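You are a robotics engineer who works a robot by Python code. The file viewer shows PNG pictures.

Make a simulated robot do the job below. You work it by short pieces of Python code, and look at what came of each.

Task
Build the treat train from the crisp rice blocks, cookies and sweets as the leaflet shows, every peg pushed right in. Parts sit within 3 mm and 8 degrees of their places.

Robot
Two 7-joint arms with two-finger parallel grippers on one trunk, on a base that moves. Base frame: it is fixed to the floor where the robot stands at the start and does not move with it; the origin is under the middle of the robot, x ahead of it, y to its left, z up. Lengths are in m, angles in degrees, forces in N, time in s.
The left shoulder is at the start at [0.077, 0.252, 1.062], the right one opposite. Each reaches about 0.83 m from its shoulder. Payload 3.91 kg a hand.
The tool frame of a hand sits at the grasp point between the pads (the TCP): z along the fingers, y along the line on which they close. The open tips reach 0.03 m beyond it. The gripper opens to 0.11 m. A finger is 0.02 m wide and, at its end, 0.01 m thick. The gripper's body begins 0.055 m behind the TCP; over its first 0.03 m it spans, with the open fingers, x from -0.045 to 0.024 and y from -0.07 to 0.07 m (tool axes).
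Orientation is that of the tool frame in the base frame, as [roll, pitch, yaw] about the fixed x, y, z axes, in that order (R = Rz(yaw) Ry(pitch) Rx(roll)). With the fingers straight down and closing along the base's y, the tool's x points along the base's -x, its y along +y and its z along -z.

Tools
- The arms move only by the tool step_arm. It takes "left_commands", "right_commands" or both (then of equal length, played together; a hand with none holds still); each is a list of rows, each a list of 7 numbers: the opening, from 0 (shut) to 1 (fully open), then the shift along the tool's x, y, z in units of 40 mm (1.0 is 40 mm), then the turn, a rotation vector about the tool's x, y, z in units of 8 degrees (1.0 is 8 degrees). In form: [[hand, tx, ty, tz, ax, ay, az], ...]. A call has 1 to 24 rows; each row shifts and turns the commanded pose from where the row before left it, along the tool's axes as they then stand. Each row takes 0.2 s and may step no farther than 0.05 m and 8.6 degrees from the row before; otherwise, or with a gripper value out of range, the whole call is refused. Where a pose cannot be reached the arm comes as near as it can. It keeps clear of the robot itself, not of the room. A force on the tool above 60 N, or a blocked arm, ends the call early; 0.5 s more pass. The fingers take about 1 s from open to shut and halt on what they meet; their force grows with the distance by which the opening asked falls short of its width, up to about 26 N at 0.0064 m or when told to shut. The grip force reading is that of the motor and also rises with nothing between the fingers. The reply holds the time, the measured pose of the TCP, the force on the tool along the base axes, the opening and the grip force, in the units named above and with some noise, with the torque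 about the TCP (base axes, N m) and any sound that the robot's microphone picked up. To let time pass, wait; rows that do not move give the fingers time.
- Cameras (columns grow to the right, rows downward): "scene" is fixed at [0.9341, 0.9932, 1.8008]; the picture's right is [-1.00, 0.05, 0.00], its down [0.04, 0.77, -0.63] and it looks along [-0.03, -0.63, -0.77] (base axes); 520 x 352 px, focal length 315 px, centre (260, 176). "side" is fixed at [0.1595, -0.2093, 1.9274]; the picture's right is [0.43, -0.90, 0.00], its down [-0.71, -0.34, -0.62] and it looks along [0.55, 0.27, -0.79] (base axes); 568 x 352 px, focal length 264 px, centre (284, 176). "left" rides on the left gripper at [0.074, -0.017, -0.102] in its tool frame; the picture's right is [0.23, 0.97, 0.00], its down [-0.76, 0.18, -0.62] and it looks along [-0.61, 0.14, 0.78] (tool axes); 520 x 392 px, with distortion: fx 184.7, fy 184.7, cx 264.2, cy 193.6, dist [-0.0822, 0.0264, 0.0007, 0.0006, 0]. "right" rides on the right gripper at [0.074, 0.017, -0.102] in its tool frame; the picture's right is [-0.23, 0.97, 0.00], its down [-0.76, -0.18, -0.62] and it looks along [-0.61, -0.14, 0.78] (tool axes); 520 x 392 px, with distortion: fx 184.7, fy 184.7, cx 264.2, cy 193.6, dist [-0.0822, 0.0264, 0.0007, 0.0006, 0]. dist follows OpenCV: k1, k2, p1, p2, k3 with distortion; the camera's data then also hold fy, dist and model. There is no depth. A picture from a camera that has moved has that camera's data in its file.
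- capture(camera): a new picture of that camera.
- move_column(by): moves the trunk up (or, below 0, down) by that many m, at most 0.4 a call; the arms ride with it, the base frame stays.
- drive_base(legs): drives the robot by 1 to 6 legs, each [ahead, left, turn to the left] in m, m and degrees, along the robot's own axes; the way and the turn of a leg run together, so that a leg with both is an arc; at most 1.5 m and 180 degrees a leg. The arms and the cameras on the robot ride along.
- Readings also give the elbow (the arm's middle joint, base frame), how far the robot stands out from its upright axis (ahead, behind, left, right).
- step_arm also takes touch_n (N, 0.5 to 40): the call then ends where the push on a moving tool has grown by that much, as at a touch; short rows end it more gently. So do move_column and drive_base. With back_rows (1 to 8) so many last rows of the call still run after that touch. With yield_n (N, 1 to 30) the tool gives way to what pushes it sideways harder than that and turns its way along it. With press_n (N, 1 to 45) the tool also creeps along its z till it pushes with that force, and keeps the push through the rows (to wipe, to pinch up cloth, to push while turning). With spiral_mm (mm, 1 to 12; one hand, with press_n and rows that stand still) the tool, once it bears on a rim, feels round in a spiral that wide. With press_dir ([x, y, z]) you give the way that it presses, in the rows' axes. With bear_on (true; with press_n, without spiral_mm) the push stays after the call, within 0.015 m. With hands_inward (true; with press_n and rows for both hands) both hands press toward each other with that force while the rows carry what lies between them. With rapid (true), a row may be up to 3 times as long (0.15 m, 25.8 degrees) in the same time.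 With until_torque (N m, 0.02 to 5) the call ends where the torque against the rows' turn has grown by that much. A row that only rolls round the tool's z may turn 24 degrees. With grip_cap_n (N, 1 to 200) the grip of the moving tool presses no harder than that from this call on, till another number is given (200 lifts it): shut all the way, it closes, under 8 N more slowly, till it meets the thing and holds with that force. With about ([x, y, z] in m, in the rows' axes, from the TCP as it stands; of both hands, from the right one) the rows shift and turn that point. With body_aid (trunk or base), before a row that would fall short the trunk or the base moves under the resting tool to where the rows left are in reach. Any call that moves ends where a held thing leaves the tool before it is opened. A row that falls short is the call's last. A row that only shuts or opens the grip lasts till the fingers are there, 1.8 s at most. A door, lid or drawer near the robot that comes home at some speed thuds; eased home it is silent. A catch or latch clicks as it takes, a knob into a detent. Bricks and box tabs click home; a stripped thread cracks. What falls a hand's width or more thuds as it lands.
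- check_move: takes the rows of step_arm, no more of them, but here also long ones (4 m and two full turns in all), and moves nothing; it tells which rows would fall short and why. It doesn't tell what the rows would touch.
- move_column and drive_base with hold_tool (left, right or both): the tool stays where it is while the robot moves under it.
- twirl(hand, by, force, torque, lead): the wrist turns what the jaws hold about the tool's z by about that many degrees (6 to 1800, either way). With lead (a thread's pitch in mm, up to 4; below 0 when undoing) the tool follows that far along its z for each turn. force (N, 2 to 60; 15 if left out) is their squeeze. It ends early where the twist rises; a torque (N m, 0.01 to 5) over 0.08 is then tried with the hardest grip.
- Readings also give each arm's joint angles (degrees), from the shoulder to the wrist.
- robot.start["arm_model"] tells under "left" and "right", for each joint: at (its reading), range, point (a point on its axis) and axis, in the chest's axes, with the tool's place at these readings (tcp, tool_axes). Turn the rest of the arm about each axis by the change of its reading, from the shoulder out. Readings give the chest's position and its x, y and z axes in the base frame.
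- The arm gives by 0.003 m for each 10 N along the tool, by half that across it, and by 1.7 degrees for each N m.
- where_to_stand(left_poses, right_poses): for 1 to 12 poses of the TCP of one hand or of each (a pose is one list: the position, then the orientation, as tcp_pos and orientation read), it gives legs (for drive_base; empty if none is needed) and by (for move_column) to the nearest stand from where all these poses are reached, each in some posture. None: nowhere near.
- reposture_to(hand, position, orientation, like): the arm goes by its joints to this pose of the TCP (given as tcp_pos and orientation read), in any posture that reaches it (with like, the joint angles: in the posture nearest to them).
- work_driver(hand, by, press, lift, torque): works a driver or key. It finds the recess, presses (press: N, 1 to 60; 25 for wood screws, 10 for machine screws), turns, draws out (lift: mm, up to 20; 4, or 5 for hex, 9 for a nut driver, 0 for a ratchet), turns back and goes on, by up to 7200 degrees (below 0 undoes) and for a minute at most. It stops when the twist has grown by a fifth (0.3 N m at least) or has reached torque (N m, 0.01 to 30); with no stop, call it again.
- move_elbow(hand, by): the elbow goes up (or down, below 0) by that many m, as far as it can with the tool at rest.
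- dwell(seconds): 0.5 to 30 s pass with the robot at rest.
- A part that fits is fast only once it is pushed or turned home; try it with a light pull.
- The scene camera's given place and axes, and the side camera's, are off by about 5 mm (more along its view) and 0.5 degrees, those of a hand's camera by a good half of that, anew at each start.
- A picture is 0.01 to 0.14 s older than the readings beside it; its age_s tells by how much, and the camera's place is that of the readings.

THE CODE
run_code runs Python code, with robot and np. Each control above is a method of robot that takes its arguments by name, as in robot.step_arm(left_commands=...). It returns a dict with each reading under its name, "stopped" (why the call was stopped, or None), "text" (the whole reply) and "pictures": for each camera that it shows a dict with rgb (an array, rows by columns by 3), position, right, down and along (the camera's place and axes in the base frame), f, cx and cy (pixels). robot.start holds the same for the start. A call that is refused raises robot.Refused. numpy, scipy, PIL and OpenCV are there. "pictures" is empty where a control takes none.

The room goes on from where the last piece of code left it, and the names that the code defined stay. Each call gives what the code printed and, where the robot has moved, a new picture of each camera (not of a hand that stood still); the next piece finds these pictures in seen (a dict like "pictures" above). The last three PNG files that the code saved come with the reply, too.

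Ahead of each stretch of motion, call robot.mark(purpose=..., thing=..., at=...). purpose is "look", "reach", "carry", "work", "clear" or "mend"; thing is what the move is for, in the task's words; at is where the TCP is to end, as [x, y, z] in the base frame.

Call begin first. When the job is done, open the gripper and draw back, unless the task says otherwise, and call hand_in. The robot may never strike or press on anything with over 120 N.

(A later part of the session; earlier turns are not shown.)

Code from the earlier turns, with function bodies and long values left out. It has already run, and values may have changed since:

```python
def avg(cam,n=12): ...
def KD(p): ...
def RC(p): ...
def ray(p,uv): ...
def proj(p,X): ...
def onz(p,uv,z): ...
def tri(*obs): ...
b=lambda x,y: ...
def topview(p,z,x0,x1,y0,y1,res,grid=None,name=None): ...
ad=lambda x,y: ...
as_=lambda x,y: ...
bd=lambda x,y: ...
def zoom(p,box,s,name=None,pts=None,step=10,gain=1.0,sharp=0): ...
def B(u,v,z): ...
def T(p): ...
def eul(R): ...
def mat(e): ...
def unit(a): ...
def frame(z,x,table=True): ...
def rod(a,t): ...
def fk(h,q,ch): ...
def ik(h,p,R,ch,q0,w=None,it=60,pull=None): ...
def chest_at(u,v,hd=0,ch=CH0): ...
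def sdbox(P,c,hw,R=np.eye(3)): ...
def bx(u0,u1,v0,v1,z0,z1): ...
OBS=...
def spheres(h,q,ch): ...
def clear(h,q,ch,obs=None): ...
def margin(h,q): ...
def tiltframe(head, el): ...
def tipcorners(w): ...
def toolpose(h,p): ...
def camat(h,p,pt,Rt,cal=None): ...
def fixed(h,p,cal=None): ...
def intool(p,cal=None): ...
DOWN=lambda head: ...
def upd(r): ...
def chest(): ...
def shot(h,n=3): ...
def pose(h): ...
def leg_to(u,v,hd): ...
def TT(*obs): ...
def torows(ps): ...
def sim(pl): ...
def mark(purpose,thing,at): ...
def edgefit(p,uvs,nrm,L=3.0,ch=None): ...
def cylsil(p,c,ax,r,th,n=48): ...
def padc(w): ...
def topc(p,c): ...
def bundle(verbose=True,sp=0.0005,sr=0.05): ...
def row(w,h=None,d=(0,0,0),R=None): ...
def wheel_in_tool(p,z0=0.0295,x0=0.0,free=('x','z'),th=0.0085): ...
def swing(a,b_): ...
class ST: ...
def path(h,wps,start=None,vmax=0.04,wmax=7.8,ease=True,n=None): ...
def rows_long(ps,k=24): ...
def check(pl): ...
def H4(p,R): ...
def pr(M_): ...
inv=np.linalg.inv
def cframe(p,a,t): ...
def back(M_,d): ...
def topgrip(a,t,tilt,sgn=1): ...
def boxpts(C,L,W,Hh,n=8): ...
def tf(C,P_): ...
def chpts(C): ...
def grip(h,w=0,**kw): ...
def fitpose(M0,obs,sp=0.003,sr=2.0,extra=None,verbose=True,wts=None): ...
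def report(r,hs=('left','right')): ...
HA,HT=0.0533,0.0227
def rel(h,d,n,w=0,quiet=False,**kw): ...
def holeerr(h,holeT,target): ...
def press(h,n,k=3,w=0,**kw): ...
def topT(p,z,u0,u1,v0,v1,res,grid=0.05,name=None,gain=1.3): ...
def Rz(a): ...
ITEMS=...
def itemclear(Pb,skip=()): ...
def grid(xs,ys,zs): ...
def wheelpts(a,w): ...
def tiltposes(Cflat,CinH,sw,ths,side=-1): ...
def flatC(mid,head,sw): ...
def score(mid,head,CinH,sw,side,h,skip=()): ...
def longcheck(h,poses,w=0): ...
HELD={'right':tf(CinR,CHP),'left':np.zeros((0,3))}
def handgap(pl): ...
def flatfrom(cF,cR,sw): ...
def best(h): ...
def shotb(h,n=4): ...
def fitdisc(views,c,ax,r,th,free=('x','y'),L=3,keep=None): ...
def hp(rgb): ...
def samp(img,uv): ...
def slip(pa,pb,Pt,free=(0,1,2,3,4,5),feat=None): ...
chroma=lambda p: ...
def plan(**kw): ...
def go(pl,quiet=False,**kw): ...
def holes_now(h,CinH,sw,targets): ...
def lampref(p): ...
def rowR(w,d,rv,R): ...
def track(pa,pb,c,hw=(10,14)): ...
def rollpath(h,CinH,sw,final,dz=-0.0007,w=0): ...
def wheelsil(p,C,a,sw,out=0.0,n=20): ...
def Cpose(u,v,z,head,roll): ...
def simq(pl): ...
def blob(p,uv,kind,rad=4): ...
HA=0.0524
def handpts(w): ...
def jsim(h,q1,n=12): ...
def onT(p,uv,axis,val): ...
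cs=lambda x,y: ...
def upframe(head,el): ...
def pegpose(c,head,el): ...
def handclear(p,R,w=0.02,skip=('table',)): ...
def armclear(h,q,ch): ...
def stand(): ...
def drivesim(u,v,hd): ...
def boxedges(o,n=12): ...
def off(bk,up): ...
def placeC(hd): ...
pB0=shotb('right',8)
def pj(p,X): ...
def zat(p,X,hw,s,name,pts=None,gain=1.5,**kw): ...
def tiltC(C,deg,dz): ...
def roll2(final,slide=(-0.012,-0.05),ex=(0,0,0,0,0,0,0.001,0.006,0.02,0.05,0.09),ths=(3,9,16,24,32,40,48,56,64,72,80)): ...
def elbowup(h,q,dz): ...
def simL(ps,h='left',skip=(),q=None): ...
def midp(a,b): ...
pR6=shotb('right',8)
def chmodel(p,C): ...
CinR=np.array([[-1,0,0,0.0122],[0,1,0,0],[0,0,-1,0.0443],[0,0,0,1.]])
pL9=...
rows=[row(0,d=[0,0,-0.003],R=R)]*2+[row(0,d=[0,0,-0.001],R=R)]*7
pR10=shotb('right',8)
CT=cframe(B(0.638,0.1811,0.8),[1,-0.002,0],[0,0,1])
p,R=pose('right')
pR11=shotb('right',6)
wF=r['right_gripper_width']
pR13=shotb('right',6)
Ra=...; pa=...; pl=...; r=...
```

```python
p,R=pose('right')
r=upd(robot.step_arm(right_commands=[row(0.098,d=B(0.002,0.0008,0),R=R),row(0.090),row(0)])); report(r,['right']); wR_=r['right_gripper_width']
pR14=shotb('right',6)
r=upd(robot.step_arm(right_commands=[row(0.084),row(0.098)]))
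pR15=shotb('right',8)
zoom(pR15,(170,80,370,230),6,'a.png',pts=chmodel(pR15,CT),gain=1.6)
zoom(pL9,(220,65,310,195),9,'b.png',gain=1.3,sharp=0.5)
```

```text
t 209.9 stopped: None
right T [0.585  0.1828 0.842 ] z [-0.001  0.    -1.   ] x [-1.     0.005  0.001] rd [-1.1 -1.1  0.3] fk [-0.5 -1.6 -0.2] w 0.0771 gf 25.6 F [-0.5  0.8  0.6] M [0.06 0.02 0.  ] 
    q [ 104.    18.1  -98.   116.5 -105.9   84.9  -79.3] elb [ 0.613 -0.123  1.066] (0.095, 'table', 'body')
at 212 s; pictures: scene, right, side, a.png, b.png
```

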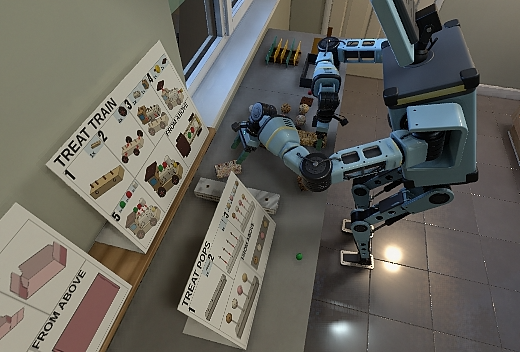

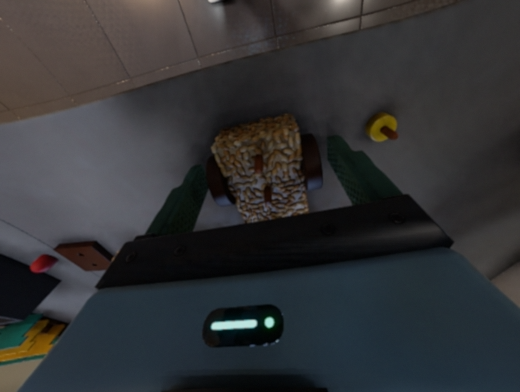

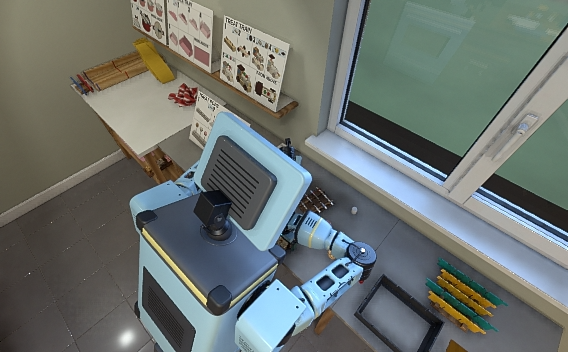

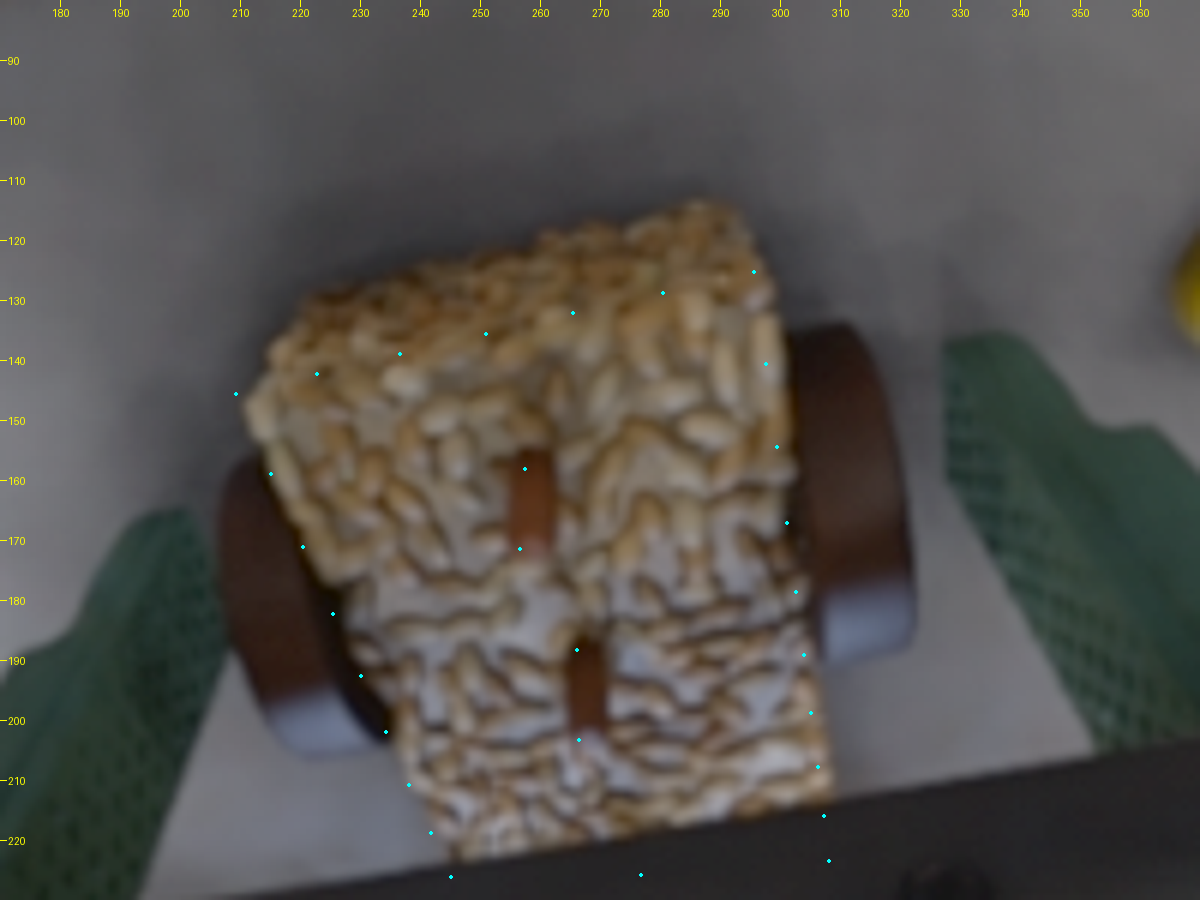

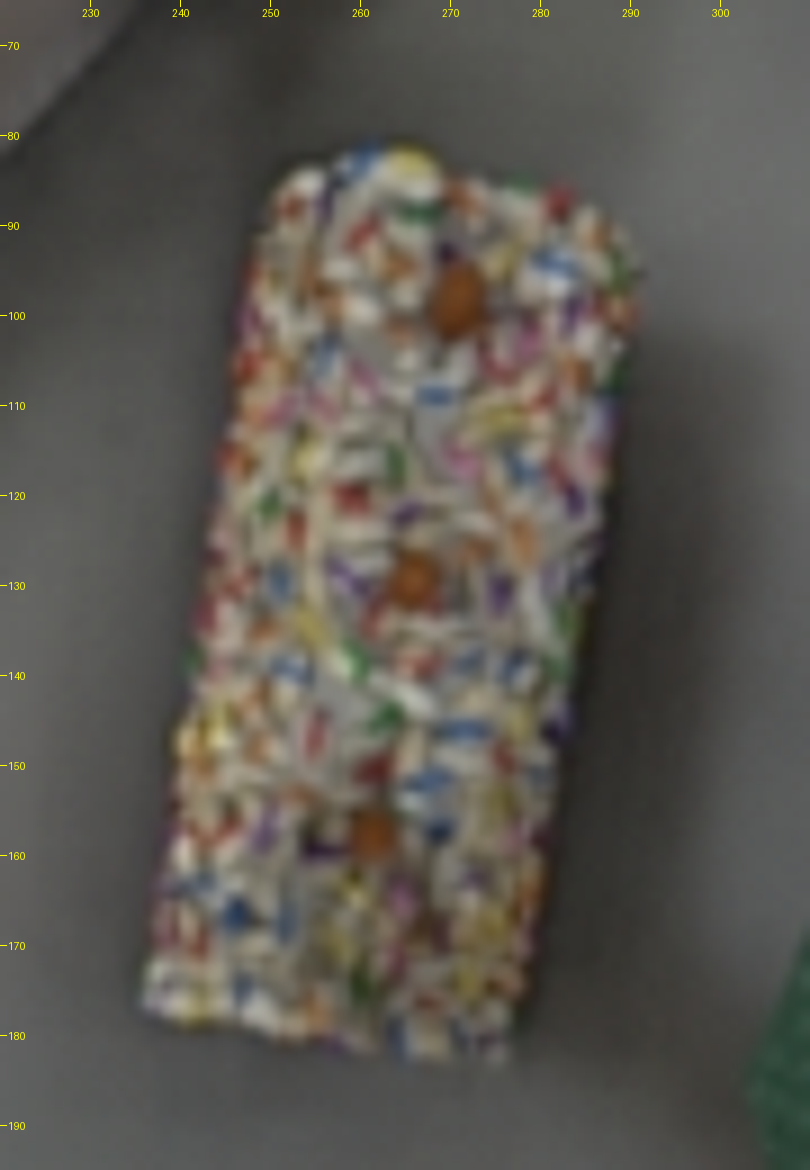

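```python
PG=np.array([onT(pL9,uv,2,0.851) for uv in[(261.3,157.8),(265.8,129.3),(270.7,98.2)]]); print(PG)
d=PG[2]-PG[0]; hb=np.degrees(np.arctan2(d[1],d[0])); print(hb,np.linalg.norm(PG[1]-PG[0]),np.linalg.norm(PG[2]-PG[1]))
ea=unit(d); ew=np.array([-ea[1],ea[0],0])
for uv,z in[((236,177.5),0.822),((276.5,183),0.822),((256,180.5),0.84),((270,84.5),0.842),((248,96),0.822),((290.5,98),0.822),((241,135),0.822),((284.5,135),0.822)]:
    X=onT(pL9,uv,2,z); print(uv,X,round((X-PG[1])@ea,4),round((X-PG[1])@ew,4))
print(T(pL9['position']))
for a_,b_ in zip([(425.7,171.2),(431.8,177.7),(437.3,183.8)],[(261.3,157.8),(265.8,129.3),(270.7,98.2)]): print(TT((pR6,a_),(pL9,b_)))
print(TT((pB0,(359,185.3)),(pL9,(270.7,98.2))))
```

```text
[[0.9116 0.4202 0.851 ]
 [0.9365 0.4352 0.851 ]
 [0.9635 0.4515 0.851 ]]
31.105185218044877 0.029125253822559875 0.03148972576346718
(236, 177.5) [0.8778 0.4273 0.822 ] -0.0544 0.0235
(276.5, 183) [0.9038 0.3858 0.822 ] -0.0536 -0.0254
(256, 180.5) [0.8902 0.4085 0.84  ] -0.0535 0.001
(270, 84.5) [0.9772 0.4624 0.842 ] 0.0489 0.0022
(248, 96) [0.9587 0.4763 0.822 ] 0.0402 0.0237
(290.5, 98) [0.9908 0.4382 0.822 ] 0.048 -0.0255
(241, 135) [0.9195 0.454  0.822 ] -0.0049 0.0249
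(284.5, 135) [0.9534 0.4156 0.822 ] 0.0042 -0.0256
[0.8902 0.4268 1.0421]
(array([0.9113, 0.4206, 0.8503]), [0.0005, 0.0005])
(array([0.9361, 0.4358, 0.8508]), [0.0007, 0.0007])
(array([0.9636, 0.4526, 0.8487]), [0.0011, 0.0011])
(array([0.9611, 0.4508, 0.8564]), [0.0003, 0.0003])
at 212 s; pictures: none, as the robot has not moved
```

```python
hb=31.3; eaB=B(np.cos(np.radians(hb)),np.sin(np.radians(hb)),0)
BC=B(0.9365,0.4350,0.8)-0.0025*eaB
OBS['boiler']=(T(BC)+[0,0,0.03],np.array([0.052,0.024,0.03]),Rz(hb)); ITEMS['boiler']=OBS['boiler']
ITEMS['train']=(np.array([0.638,0.181,0.826]),np.array([0.086,0.04,0.027]),np.eye(3))
Rb=upframe(hb,58); pb=BC+[0,0,0.0135]-Rb@[0,0,0.025]; print(T(pb),handclear(pb,Rb,0.07,skip=('table','boiler')))
p0,R0=best('right')
HELD['right']=np.zeros((0,3))
pl=plan(left=[(pb-0.04*Rb[:,2]+[0,0,0.005],Rb,0.072),(pb,Rb,0.072)],right=[(p0+[0,0,0.055],R0,0.098),(B(0.63,0.05,0.925),DOWN(-45),0.08),(B(0.677,-0.095,0.895),DOWN(-95.7),0.08)],vmax=0.035)
for p,R,w in pl['left']: print(T(p).round(3),handclear(p,R,0.072,skip=('table','boiler')))
for p,R,w in pl['right']: print(T(p).round(3),itemclear(tf(H4(p,R),handpts(w))))
simq(pl)
rr=robot.check_move(left_commands=torows(pl['left']),right_commands=torows(pl['right'])); print(rr['text'])
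```

```text
[0.923  0.4268 0.8347] (0.02, 'sill')
[0.889 0.408 0.914] (0.07, 'sill')
[0.89  0.408 0.912] (0.068, 'sill')
[0.891 0.409 0.907] (0.064, 'sill')
[0.894 0.41  0.902] (0.059, 'sill')
[0.896 0.411 0.896] (0.054, 'sill')
[0.898 0.412 0.89 ] (0.05, 'sill')
[0.9   0.413 0.885] (0.046, 'sill')
[0.903 0.415 0.879] (0.042, 'sill')
[0.905 0.416 0.873] (0.038, 'sill')
[0.907 0.417 0.868] (0.036, 'sill')
[0.91  0.419 0.862] (0.033, 'sill')
[0.912 0.42  0.857] (0.031, 'sill')
[0.915 0.422 0.851] (0.028, 'sill')
[0.918 0.423 0.846] (0.026, 'sill')
[0.92  0.425 0.841] (0.023, 'sill')
[0.922 0.426 0.836] (0.021, 'sill')
[0.923 0.427 0.835] (0.02, 'sill')
[0.584 0.182 0.842] (0.0095, 'train')
[0.584 0.182 0.856] (0.0095, 'train')
[0.584 0.182 0.886] (0.01, 'train')
[0.585 0.18  0.902] (0.0188, 'train')
[0.59  0.167 0.91 ] (0.0267, 'train')
[0.597 0.145 0.916] (0.033, 'train')
[0.607 0.117 0.921] (0.0375, 'train')
[0.617 0.087 0.923] (0.0409, 'train')
[0.627 0.06  0.925] (0.053, 'ball')
[0.634 0.037 0.925] (0.0471, 'ball')
[0.642 0.015 0.923] (0.0472, 'ball')
[ 0.649 -0.007  0.921] (0.046, 'ball')
[ 0.656 -0.028  0.917] (0.0403, 'ball')
[ 0.663 -0.05   0.911] (0.0378, 'ball')
[ 0.67  -0.072  0.904] (0.0467, 'ball')
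[ 0.675 -0.088  0.898] (0.0589, 'roof')
[ 0.677 -0.095  0.895] (0.0562, 'roof')
   [ 100.   27.  -76.   81. -137.   88.   80.] 0.0 [0.59 0.58 1.06] (0.078, 'sill', 'body')
   [  99.   27.  -77.   79. -137.   87.   80.] 0.0 [0.59 0.58 1.06] (0.074, 'sill', 'body')
   [  99.   26.  -77.   77. -138.   85.   80.] 0.0 [0.59 0.57 1.05] (0.069, 'sill', 'body')
   [  98.   25.  -77.   75. -139.   84.   80.] 0.0 [0.59 0.57 1.05] (0.061, 'boiler', 'body')
   [  97.   24.  -78.   73. -139.   82.   80.] 0.0 [0.59 0.57 1.04] (0.049, 'boiler', 'body')
   [  97.   24.  -78.   70. -140.   80.   79.] 0.0 [0.59 0.56 1.04] (0.037, 'boiler', 'body')
   [  96.   23.  -78.   68. -140.   79.   78.] 0.0 [0.59 0.56 1.04] (0.024, 'boiler', 'body')
   [  95.   22.  -78.   65. -140.   77.   78.] 0.0 [0.59 0.55 1.03] (0.013, 'boiler', 'body')
   [  95.   22.  -78.   65. -140.   76.   78.] 0.0 [0.59 0.55 1.03] (0.011, 'boiler', 'body')
   [ 105.   18.  -97.  117. -104.   86.  -79.] 0.0 [ 0.61 -0.12  1.07] (0.109, 'table', 'body')
   [109.  19. -92. 119. -98.  89. -75.] 0.0 [ 0.62 -0.13  1.1 ] (0.155, 'table', 'body')
   [110.  25. -90. 122. -96.  90. -64.] 0.0 [ 0.61 -0.16  1.11] (0.169, 'table', 'body')
   [110.  36. -89. 124. -95.  91. -57.] 0.0 [ 0.58 -0.22  1.11] (0.176, 'table', 'body')
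   [110.  44. -88. 124. -95.  90. -50.] 0.0 [ 0.55 -0.26  1.11] (0.178, 'table', 'body')
   [110.  51. -88. 123. -95.  90. -43.] 0.0 [ 0.53 -0.29  1.11] (0.174, 'table', 'body')
   [108.  57. -88. 120. -96.  88. -36.] 0.0 [ 0.5  -0.31  1.11] (0.164, 'table', 'body')
   [107.  61. -88. 117. -97.  86. -30.] 0.0 [ 0.48 -0.33  1.11] (0.151, 'table', 'body')
   [106.  62. -88. 116. -97.  86. -29.] 0.0 [ 0.48 -0.33  1.11] (0.148, 'table', 'body')
every row is in reach
at 212 s; pictures: scene, side
```

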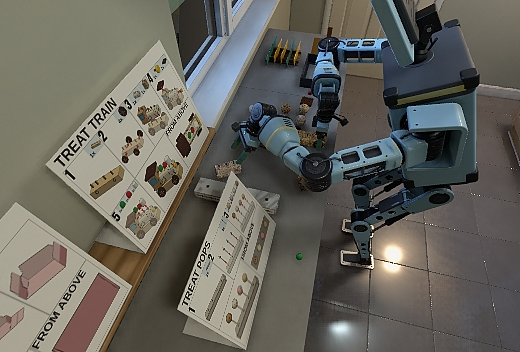

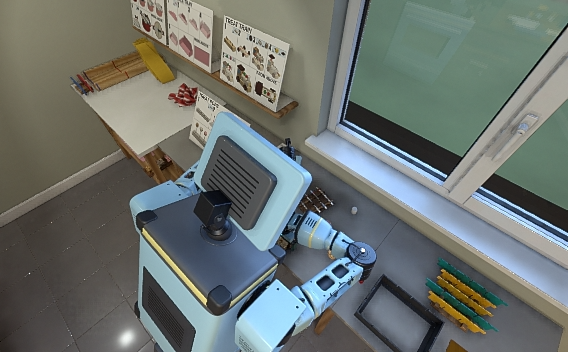

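```python
mark('reach','boiler block',pb)
r=go(pl)
pL10=shotb('left',8); pRf1=shotb('right',8)
BO=cframe(BC,T(eaB),[0,0,1])
BPEG=[-0.0266,0.0025,0.0335]
def bomodel(p,M): return np.vstack([pj(p,tf(M,[[a_,0,t_] for a_ in BPEG for t_ in(0.042,0.059)])),pj(p,tf(M,[[a_,0.0235*np.cos(x),0.0185+0.0235*np.sin(x)] for a_ in(-0.05,0.05) for x in np.linspace(0,np.pi,9)])),pj(p,tf(M,[[a_,w_,0.0185] for a_ in np.linspace(-0.05,0.05,9) for w_ in(-0.0235,0.0235)]))])
zoom(pL10,(190,50,350,225),6,'a.png',pts=bomodel(pL10,BO),gain=1.3)
```

```text
t 215.6 stopped: None
left T [0.9217 0.4287 0.8354] z [ 0.453  0.277 -0.847] x [0.726 0.437 0.531] rd [ 1.1 -0.2 -1.1] fk [ 1.2 -1.  -2.4] w 0.0717 gf 0.1 F [-0.1 -1.3  0. ] M [-0.   -0.02 -0.01] 
    q [  94.9   22.2  -78.7   64.6 -140.3   75.8   77.5] elb [0.588 0.553 1.033] (0.01, 'boiler', 'body')
right T [ 0.6798 -0.0968  0.8949] z [ 0.007  0.007 -1.   ] x [0.094 0.996 0.007] rd [0.4 0.8 0. ] fk [ 0.1  1.  -1.6] w 0.0802 gf 0.0 F [-0.8 -0.3  0.4] M [-0.    0.01  0.03] 
    q [105.8  61.6 -88.4 115.5 -97.7  85.1 -30. ] elb [ 0.477 -0.329  1.114] (0.146, 'table', 'body')
    left err mm [-0.6  1.5 -0.1] deg [ 0.16  0.   -0.14]
    right err mm [ 3.  -1.2 -0.3] deg [ 0.38 -0.38  0.33]
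at 216 s; pictures: scene, right, left, side, a.png
```

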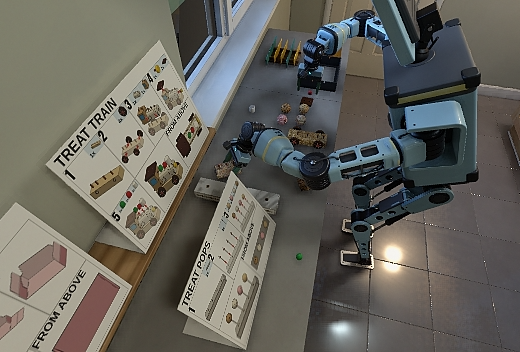

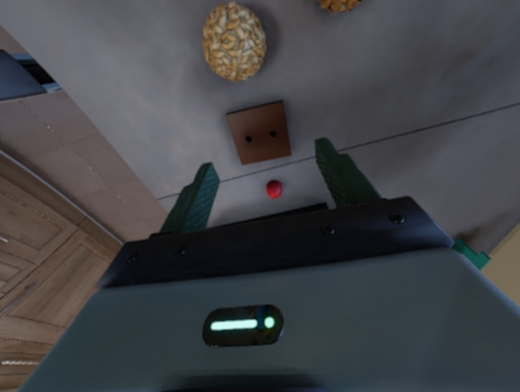

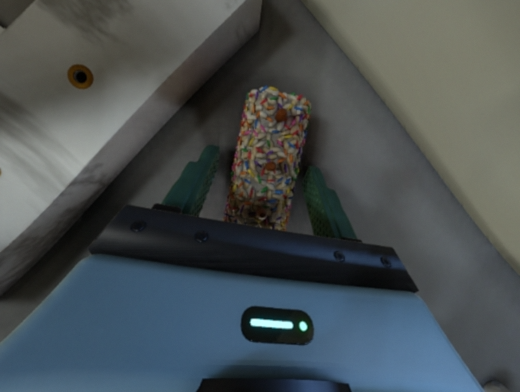

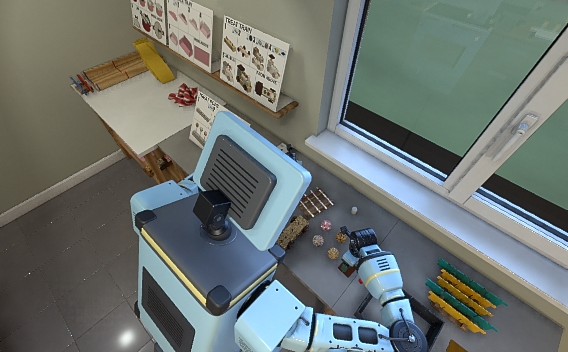

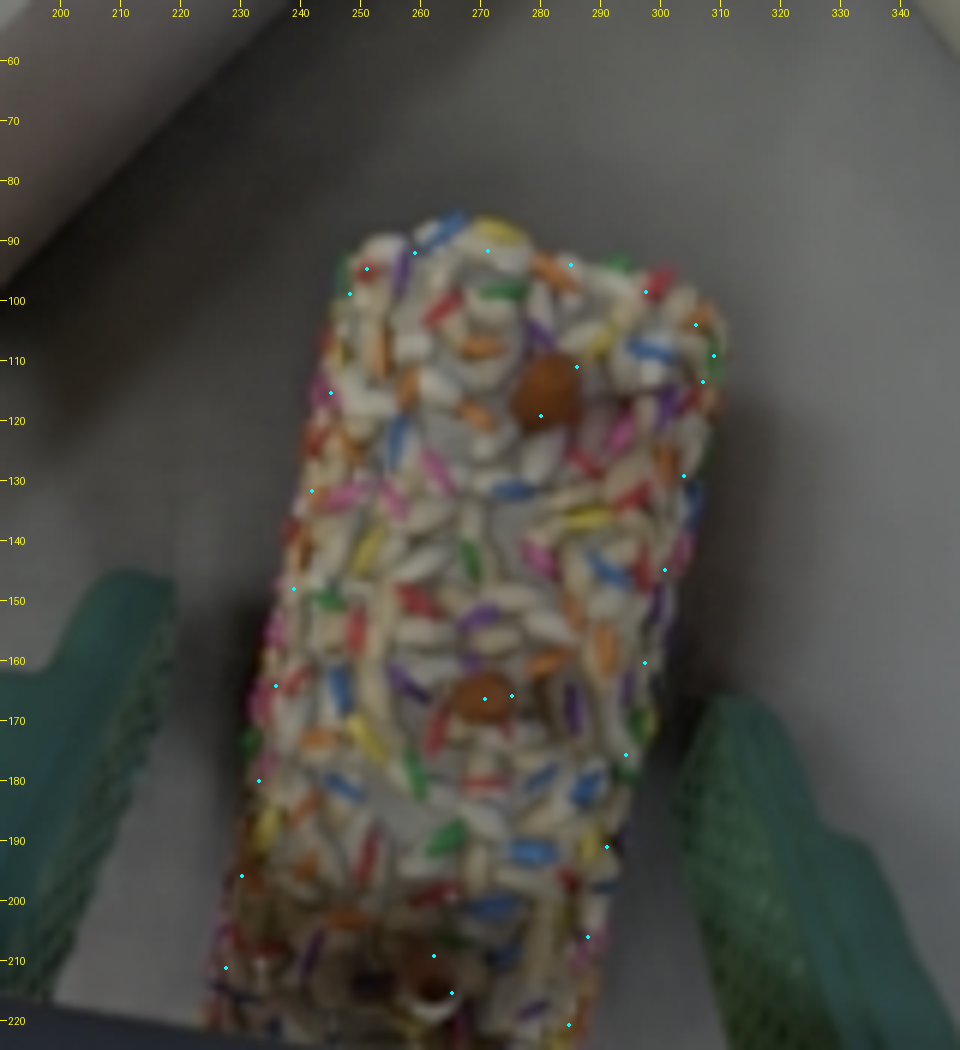

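```python
r=grip('left',0)
pL11=shotb('left',10)
zoom(pL11,(215,75,330,225),8,'a.png',gain=1.6,sharp=0.4)
zoom(pL9,(225,72,305,192),10,'b.png',gain=1.4,sharp=0.4)
```

```text
t 216.6 stopped: None
left T [0.9216 0.4288 0.8354] z [ 0.451  0.281 -0.848] x [0.722 0.444 0.531] rd [ 1.  -0.2 -1.1] fk [ 2.  -1.1 -1.3] w 0.0459 gf 26.0 F [-0.5  0.6 -0.3] M [-0.02 -0.06 -0.03] 
    q [  95.    22.   -78.6   64.3 -140.4   76.    77.9] elb [0.59  0.551 1.036] (0.01, 'boiler', 'body')
at 217 s; pictures: scene, left, side, a.png, b.png
```

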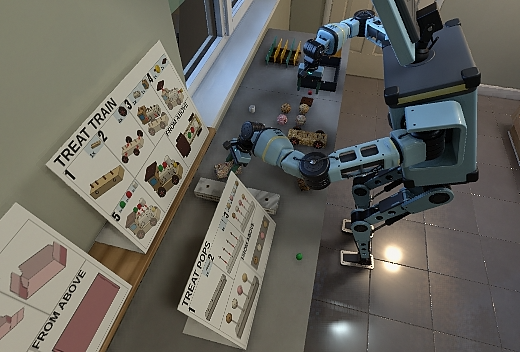

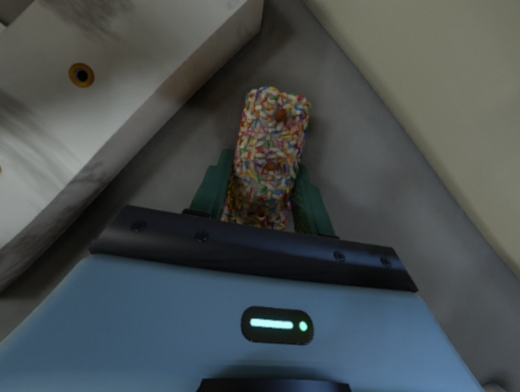

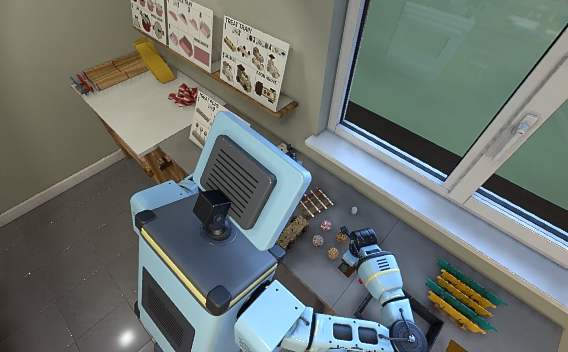

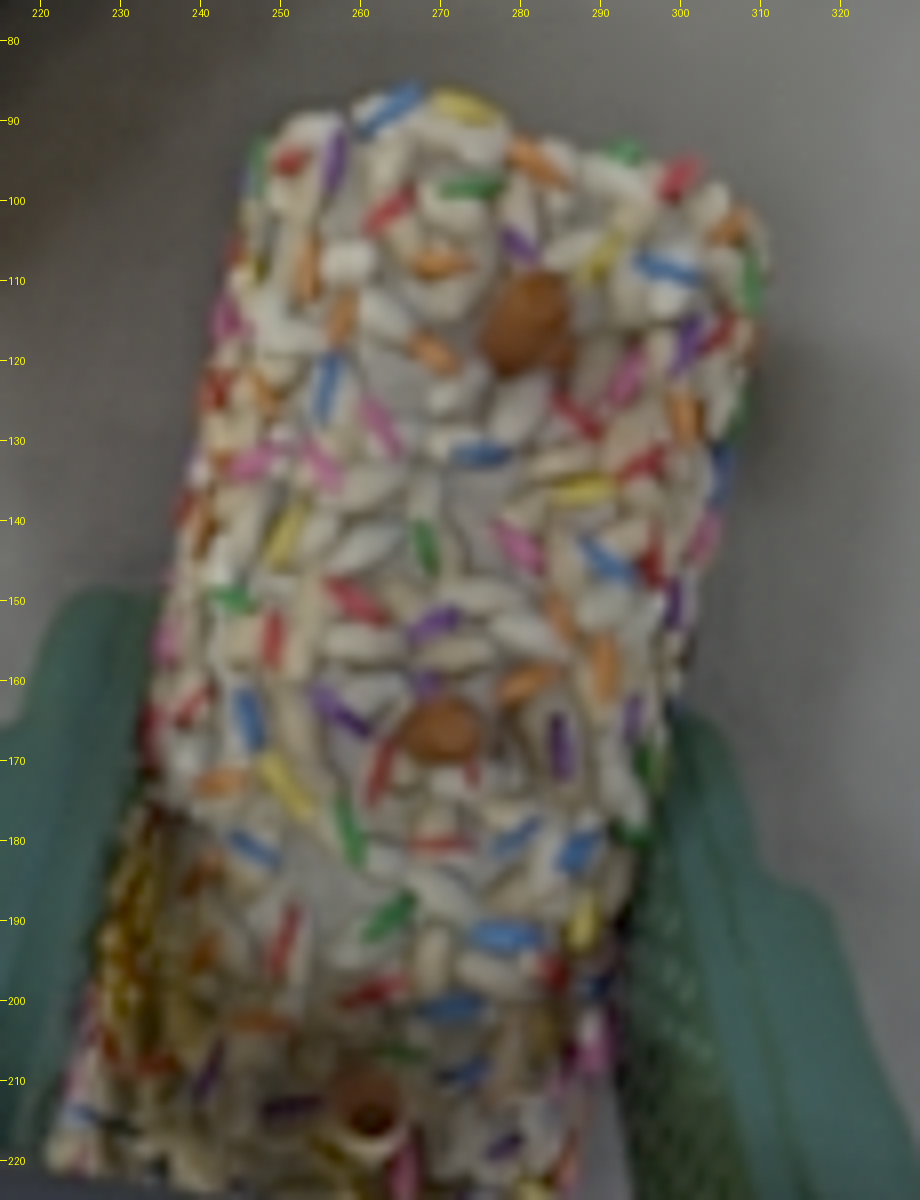

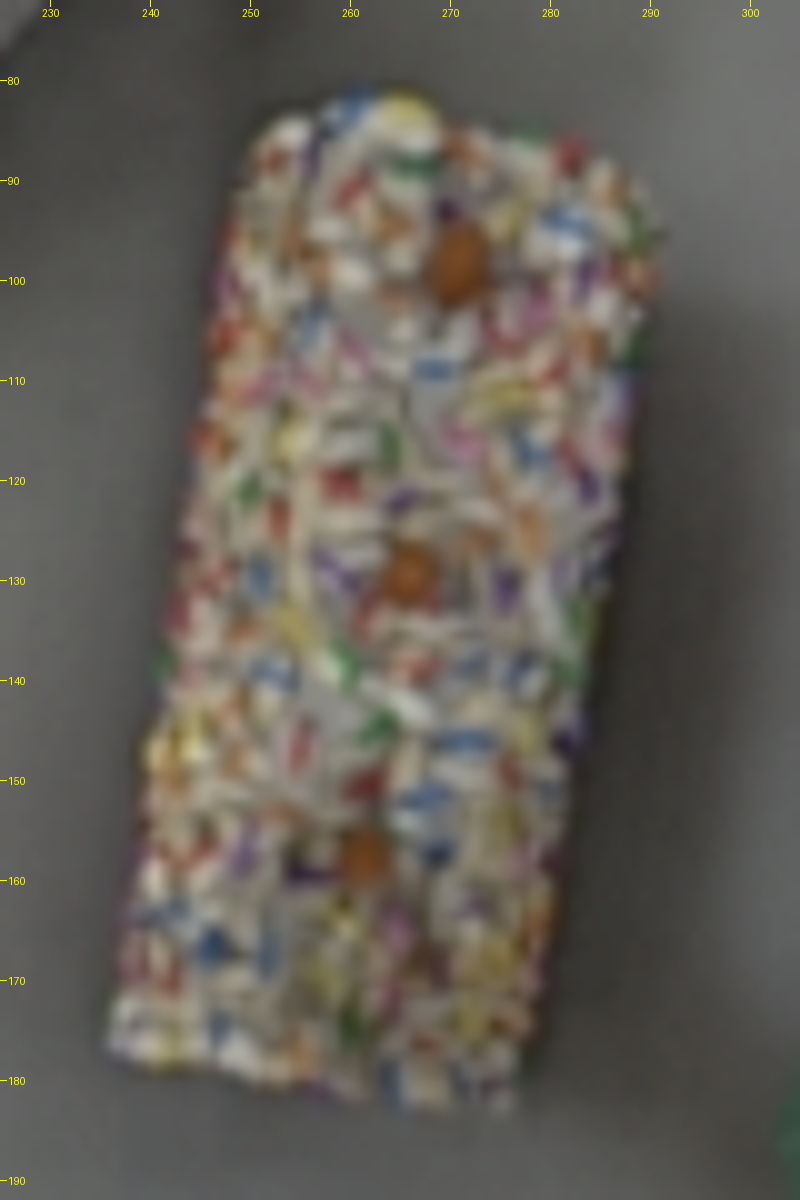

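```python
F=[((275.3,131.7),(268.2,108.9)),((269.3,152.7),(265,122)),((274,98.5),(266.5,88.3)),((299.8,97),(282,87.5)),((278.5,192),(271.3,146)),((273,88),(265,82.7)),((298.5,108.5),(281.3,94.3)),((246,165),(251,129.7)),((281,115.3),(270.7,98.2)),((270.5,166.3),(265.8,129.3)),((260.7,212.5),(261.3,157.8))]
TL=H4(pL11['tp'],pL11['tR'])
ah=pL11['tR'][:,2]*[1,1,0]; ah=unit(ah); print(np.degrees(np.arctan2(T(ah)[1],T(ah)[0])))
M0=cframe(pL11['tp']*[1,1,0]+[0,0,0.8],T(ah),[0,0,1])
for a_,b_ in F:
    X,e=tri((pL11,a_),(pL9,b_)); print(tf(inv(M0),[X])[0].round(4),e)
print('ends')
for p_,uv,z in[(pL9,(236.3,177.5),0.822),(pL9,(276.3,182.5),0.822),(pL9,(256,180.5),0.842),(pL9,(272,85.5),0.843),(pL11,(286,93.5),0.843),(pL11,(259,90.5),0.838)]:
    print(tf(inv(M0),[onz(p_,uv,z)])[0].round(4))
print(tf(inv(M0),[BC]))
```

```text
31.905865213215293
[ 0.0385 -0.0009  0.0423] [0.0009, 0.0009]
[0.0241 0.0006 0.0441] [0.0008, 0.0008]
[0.0613 0.0036 0.0371] [0.001, 0.001]
[ 0.0713 -0.0154  0.0254] [0.0002, 0.0002]
[ 0.0003 -0.0097  0.0459] [0.0005, 0.0005]
[0.0827 0.0038 0.0037] [0.0004, 0.0004]
[ 0.06   -0.0144  0.0333] [0.0004, 0.0004]
[0.0131 0.0139 0.0483] [0.0007, 0.0007]
[ 0.0489 -0.0019  0.0448] [0.0007, 0.0007]
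[ 0.0154 -0.0009  0.0502] [0.0007, 0.0007]
[-0.0139 -0.0003  0.0515] [0.0007, 0.0007]
ends
[-0.0386  0.0224  0.022 ]
[-0.0379 -0.0258  0.022 ]
[-0.0379  0.0004  0.042 ]
[ 0.0633 -0.0021  0.043 ]
[ 0.0632 -0.002   0.043 ]
[0.063  0.0152 0.038 ]
[[ 0.0128 -0.0017 -0.    ]]
at 217 s; pictures: none, as the robot has not moved
```

```python
BinL=inv(TL)@M0@H4(np.array([0.0125,0,0]),np.eye(3)); print(BinL.round(4)); BinL[1,3]=0
BOP=np.vstack([grid(np.linspace(-0.051,0.051,7),[-0.024,0.024],[0,0.02]),grid(np.linspace(-0.051,0.051,7),[0],[0,0.045]),grid(BPEG,[0],[0.06])])
HELD['left']=tf(BinL,BOP); OBS.pop('boiler'); ITEMS.pop('boiler')
CT=cframe(B(0.6375,0.1816,0.8),[1,-0.002,0],[0,0,1])
BT=CT@H4(np.array([0.0235,0,0.0337]),np.eye(3)); pP,RP=pr(BT@inv(BinL)); print(T(pP),T(RP[:,2]))
p0,R0=best('left')
pl=plan(left=[(p0+B(-0.015,-0.008,0.035),R0,0),(B(0.80,0.34,0.925),upframe(15,58),0),(pP+B(0.0,0.05,0.04),RP,0)],vmax=0.04)
simL(pl['left']); print([handclear(p,R,0.046) for p,R,w in pl['left'][:4]])
rr=robot.check_move(left_commands=torows(pl['left'])); print(rr['text'])
```

```text
[[ 0.8475 -0.005   0.5307 -0.008 ]
 [-0.0043 -1.     -0.0027  0.    ]
 [ 0.5308 -0.     -0.8475  0.0363]
 [ 0.      0.      0.      1.    ]]
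[0.6485 0.1815 0.8687] [ 0.5308 -0.0011 -0.8475]
[0.918 0.426 0.848] [ 0.45  0.28 -0.85] [  96.   23.  -78.   67. -140.   78.   78.] 0.0 [0.59 0.56 1.04] (0.08, 'sill', 'wrist') (0.0645, 'bar') (0.0477, 'bar')
[0.905 0.419 0.873] [ 0.45  0.28 -0.85] [  97.   25.  -78.   74. -139.   83.   80.] 0.0 [0.59 0.57 1.05] (0.094, 'sill', 'wrist') (0.0732, 'bar') (0.0556, 'bar')
[0.88  0.401 0.895] [ 0.47  0.24 -0.85] [  98.   28.  -77.   83. -138.   86.   80.] 0.0 [0.58 0.58 1.05] (0.121, 'sill', 'wrist') (0.0969, 'bar') (0.0795, 'bar')
[0.848 0.377 0.913] [ 0.49  0.2  -0.85] [  98.   29.  -77.   93. -137.   90.   81.] 0.0 [0.58 0.59 1.06] (0.127, 'cab', 'fore') (0.1037, 'rack') (0.0828, 'rack')
[0.815 0.351 0.924] [ 0.5   0.16 -0.85] [  98.   30.  -77.  101. -136.   93.   83.] 0.0 [0.58 0.59 1.06] (0.128, 'cab', 'fore') (0.0849, 'rack') (0.0708, 'rack')
[0.783 0.328 0.925] [ 0.51  0.12 -0.85] [  98.   29.  -78.  108. -136.   95.   85.] 0.0 [0.58 0.59 1.05] (0.127, 'cab', 'fore') (0.0713, 'rack') (0.0657, 'rack')
[0.751 0.305 0.924] [ 0.52  0.09 -0.85] [  97.   28.  -79.  113. -137.   98.   87.] 0.0 [0.58 0.59 1.05] (0.125, 'cab', 'fore') (0.0681, 'rack') (0.0633, 'rack')
[0.719 0.281 0.922] [ 0.52  0.06 -0.85] [  97.   26.  -80.  118. -137.  100.   90.] 0.0 [0.58 0.57 1.04] (0.121, 'cab', 'fore') (0.0508, 'train') (0.0469, 'train')
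[0.685 0.258 0.918] [ 0.53  0.03 -0.85] [  96.   23.  -82.  122. -139.  103.   93.] 0.0 [0.59 0.56 1.04] (0.115, 'cab', 'fore') (0.035, 'train') (0.0316, 'train')
[0.659 0.239 0.912] [ 0.53  0.01 -0.85] [  95.   20.  -84.  124. -140.  105.   95.] 0.0 [0.59 0.54 1.03] (0.102, 'cab', 'elbow') (0.0281, 'train') (0.0238, 'train')
[0.648 0.232 0.909] [ 0.53 -0.   -0.85] [  94.   19.  -85.  125. -141.  106.   96.] 0.0 [0.59 0.53 1.03] (0.095, 'cab', 'elbow') (0.0249, 'train') (0.0207, 'train')
[(0.021, 'sill'), (0.025, 'sill'), (0.038, 'sill'), (0.069, 'sill')]
every row is in reach
at 217 s; pictures: scene, side
```

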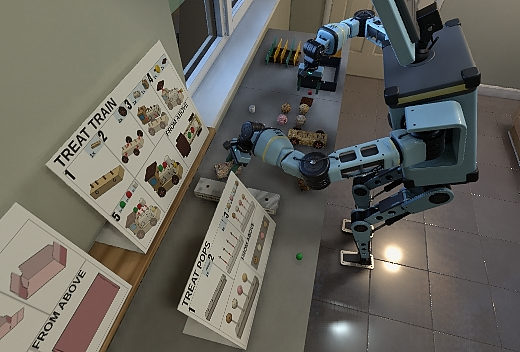

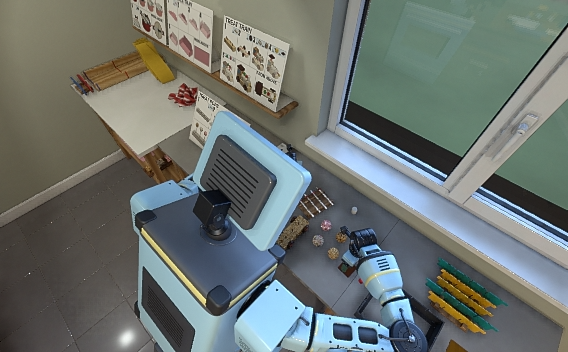

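```python
pl=plan(left=[(p0+B(-0.015,-0.008,0.035),R0,0),(B(0.80,0.35,0.925),upframe(15,58),0),(pP+B(0.01,0.085,0.038),RP,0)],vmax=0.04)
mark('carry','boiler block',pP)
r=go(pl)
pL12=shotb('left',10)
zoom(pL12,(215,60,400,240),6,'a.png',pts=chmodel(pL12,CT),gain=1.4,sharp=0.4)
print([track(pL11,pL12,c_) for c_ in[(275,110),(265,150),(270,190)]])
```

```text
t 219.3 stopped: None
left T [0.6582 0.2662 0.9057] z [ 0.532 -0.007 -0.846] x [ 0.846 -0.012  0.532] rd [-0.9  0.5 -0.4] fk [-0.7 -0.  -0.3] w 0.0459 gf 25.9 F [-0.5 -0.  -0.7] M [0.04 0.   0.02] 
    q [  97.2   26.1  -87.1  128.4 -139.1  100.3   94.9] elb [0.584 0.574 1.042] (0.086, 'cab', 'body')
    left err mm [-0.8 -0.2 -0.9] deg [-0.13 -0.12 -0.42]
[array([0.14, 0.07]), array([ 0.85, -0.31]), array([ 0.78, -0.34])]
at 219 s; pictures: scene, left, side, a.png
```

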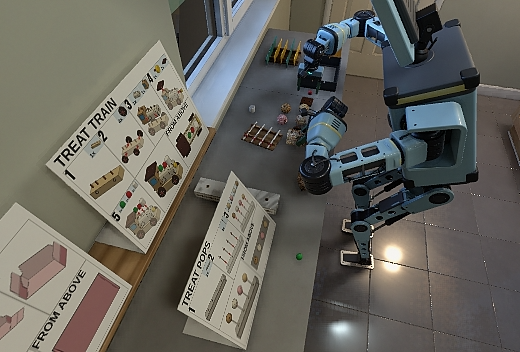

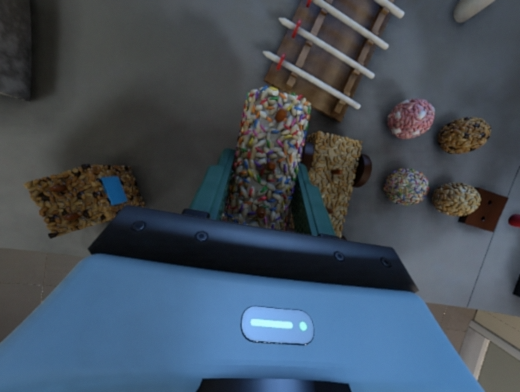

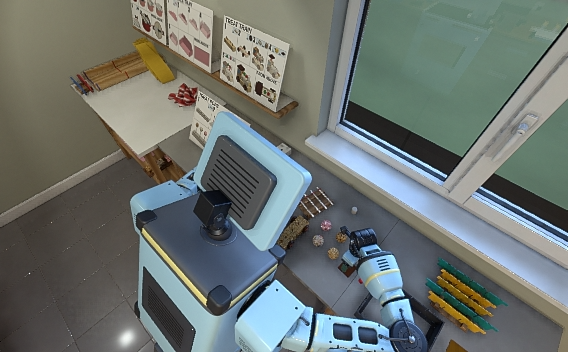

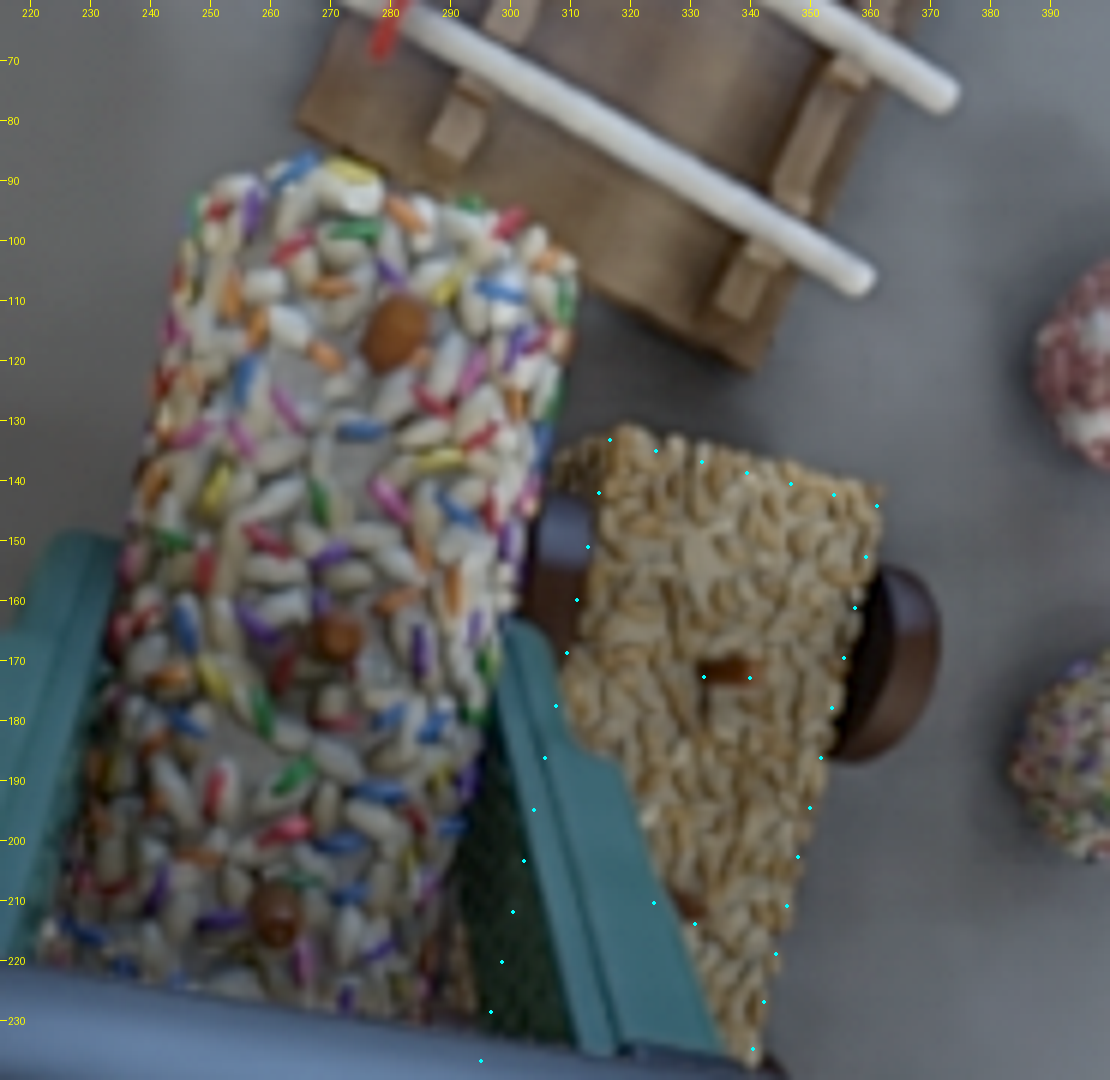

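```python
CTL=H4(B(0.0013,-0.0003,0),np.eye(3))@CT
BT=CTL@H4(np.array([0.0235,0,0.0337]),np.eye(3)); pP,RP=pr(BT@inv(BinL))
pl=plan(left=[(pP+B(0.002,0.02,0.03),RP,0),(pP+B(0,0,0.0215),RP,0)],vmax=0.025)
r=go(pl)
pL13=shotb('left',10); Bn=H4(pL13['tp'],pL13['tR'])@BinL
print((inv(CTL)@Bn).round(4))
def wheelsils(p,C): return np.vstack([cylsil(p,tf(C,[[a_,s_*0.028,HT]])[0],C[:3,1]*s_,0.0205,0.011,24)[0] for a_ in(HA,) for s_ in(1,-1)])
zoom(pL13,(200,60,350,230),6.5,'a.png',pts=np.vstack([chmodel(pL13,CTL),wheelsils(pL13,CTL)]),gain=1.4,sharp=0.4)
```

```text
t 221.0 stopped: None
left T [0.6511 0.1823 0.8913] z [ 0.533  0.004 -0.846] x [ 0.846 -0.01   0.533] rd [-0.3 -1.5 -0.6] fk [ 0.4 -1.3 -0.8] w 0.0459 gf 26.1 F [-0.3 -0.1 -1.4] M [-0.01 -0.    0.03] 
    q [ 101.8    9.9  -94.3  116.6 -136.7   99.4  103.5] elb [0.612 0.483 1.055] (0.107, 'cab', 'elbow')
    left err mm [1.3 0.2 1. ] deg [ 0.36 -0.14  0.01]
[[ 1.     -0.0001 -0.0025  0.0249]
 [ 0.0001  1.     -0.0063  0.0004]
 [ 0.0025  0.0063  1.      0.0562]
 [ 0.      0.      0.      1.    ]]
at 221 s; pictures: scene, left, side, a.png
```

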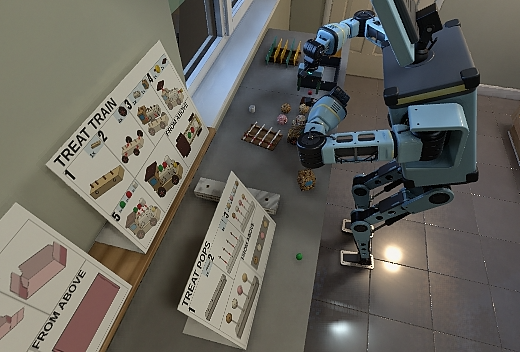

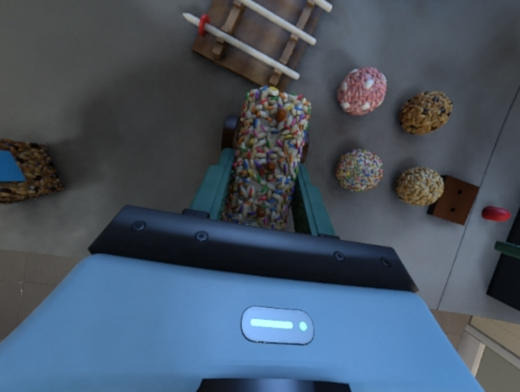

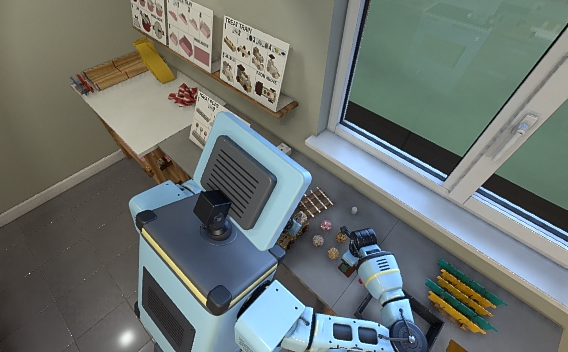

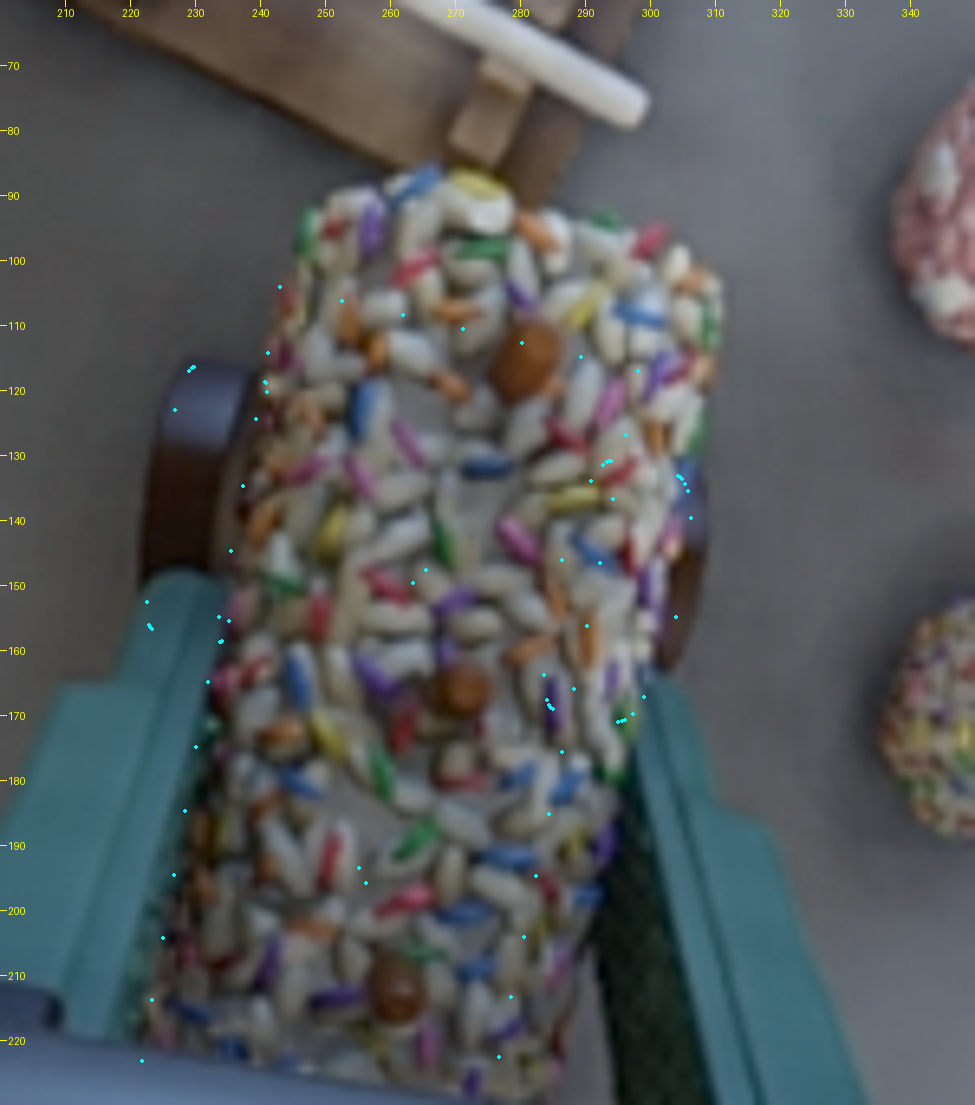

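```python
mark('work','boiler block',pP)
p,R=pose('left')
rows=[row(0,d=B(-0.0004,-0.0002,-0.003),R=R)]+[row(0,d=[0,0,-0.002],R=R)]*8
r=upd(robot.step_arm(left_commands=rows,touch_n=4)); report(r,['left'])
pL14=shotb('left',10); Bn=H4(pL14['tp'],pL14['tR'])@BinL
print((inv(CTL)@Bn).round(4))
zoom(pL14,(200,60,350,230),6.5,'a.png',pts=np.vstack([wheelsils(pL14,CTL)]),gain=1.4,sharp=0.4)
```

```text
t 223.2 stopped: None
left T [0.6488 0.182  0.8712] z [ 0.531  0.006 -0.847] x [ 0.847 -0.01   0.531] rd [ 1.6  0.1 -0.9] fk [ 1.1 -0.1 -0.6] w 0.0459 gf 26.1 F [ 0.3 -0.2 -1. ] M [-0.01  0.01  0.02] 
    q [ 100.7   10.   -96.7  115.9 -138.7   97.6  104.4] elb [0.609 0.484 1.049] (0.098, 'table', 'body')
[[ 1.     -0.0007 -0.0006  0.0234]
 [ 0.0007  1.     -0.0076  0.001 ]
 [ 0.0006  0.0076  1.      0.0361]
 [ 0.      0.      0.      1.    ]]
at 223 s; pictures: scene, left, side, a.png
```

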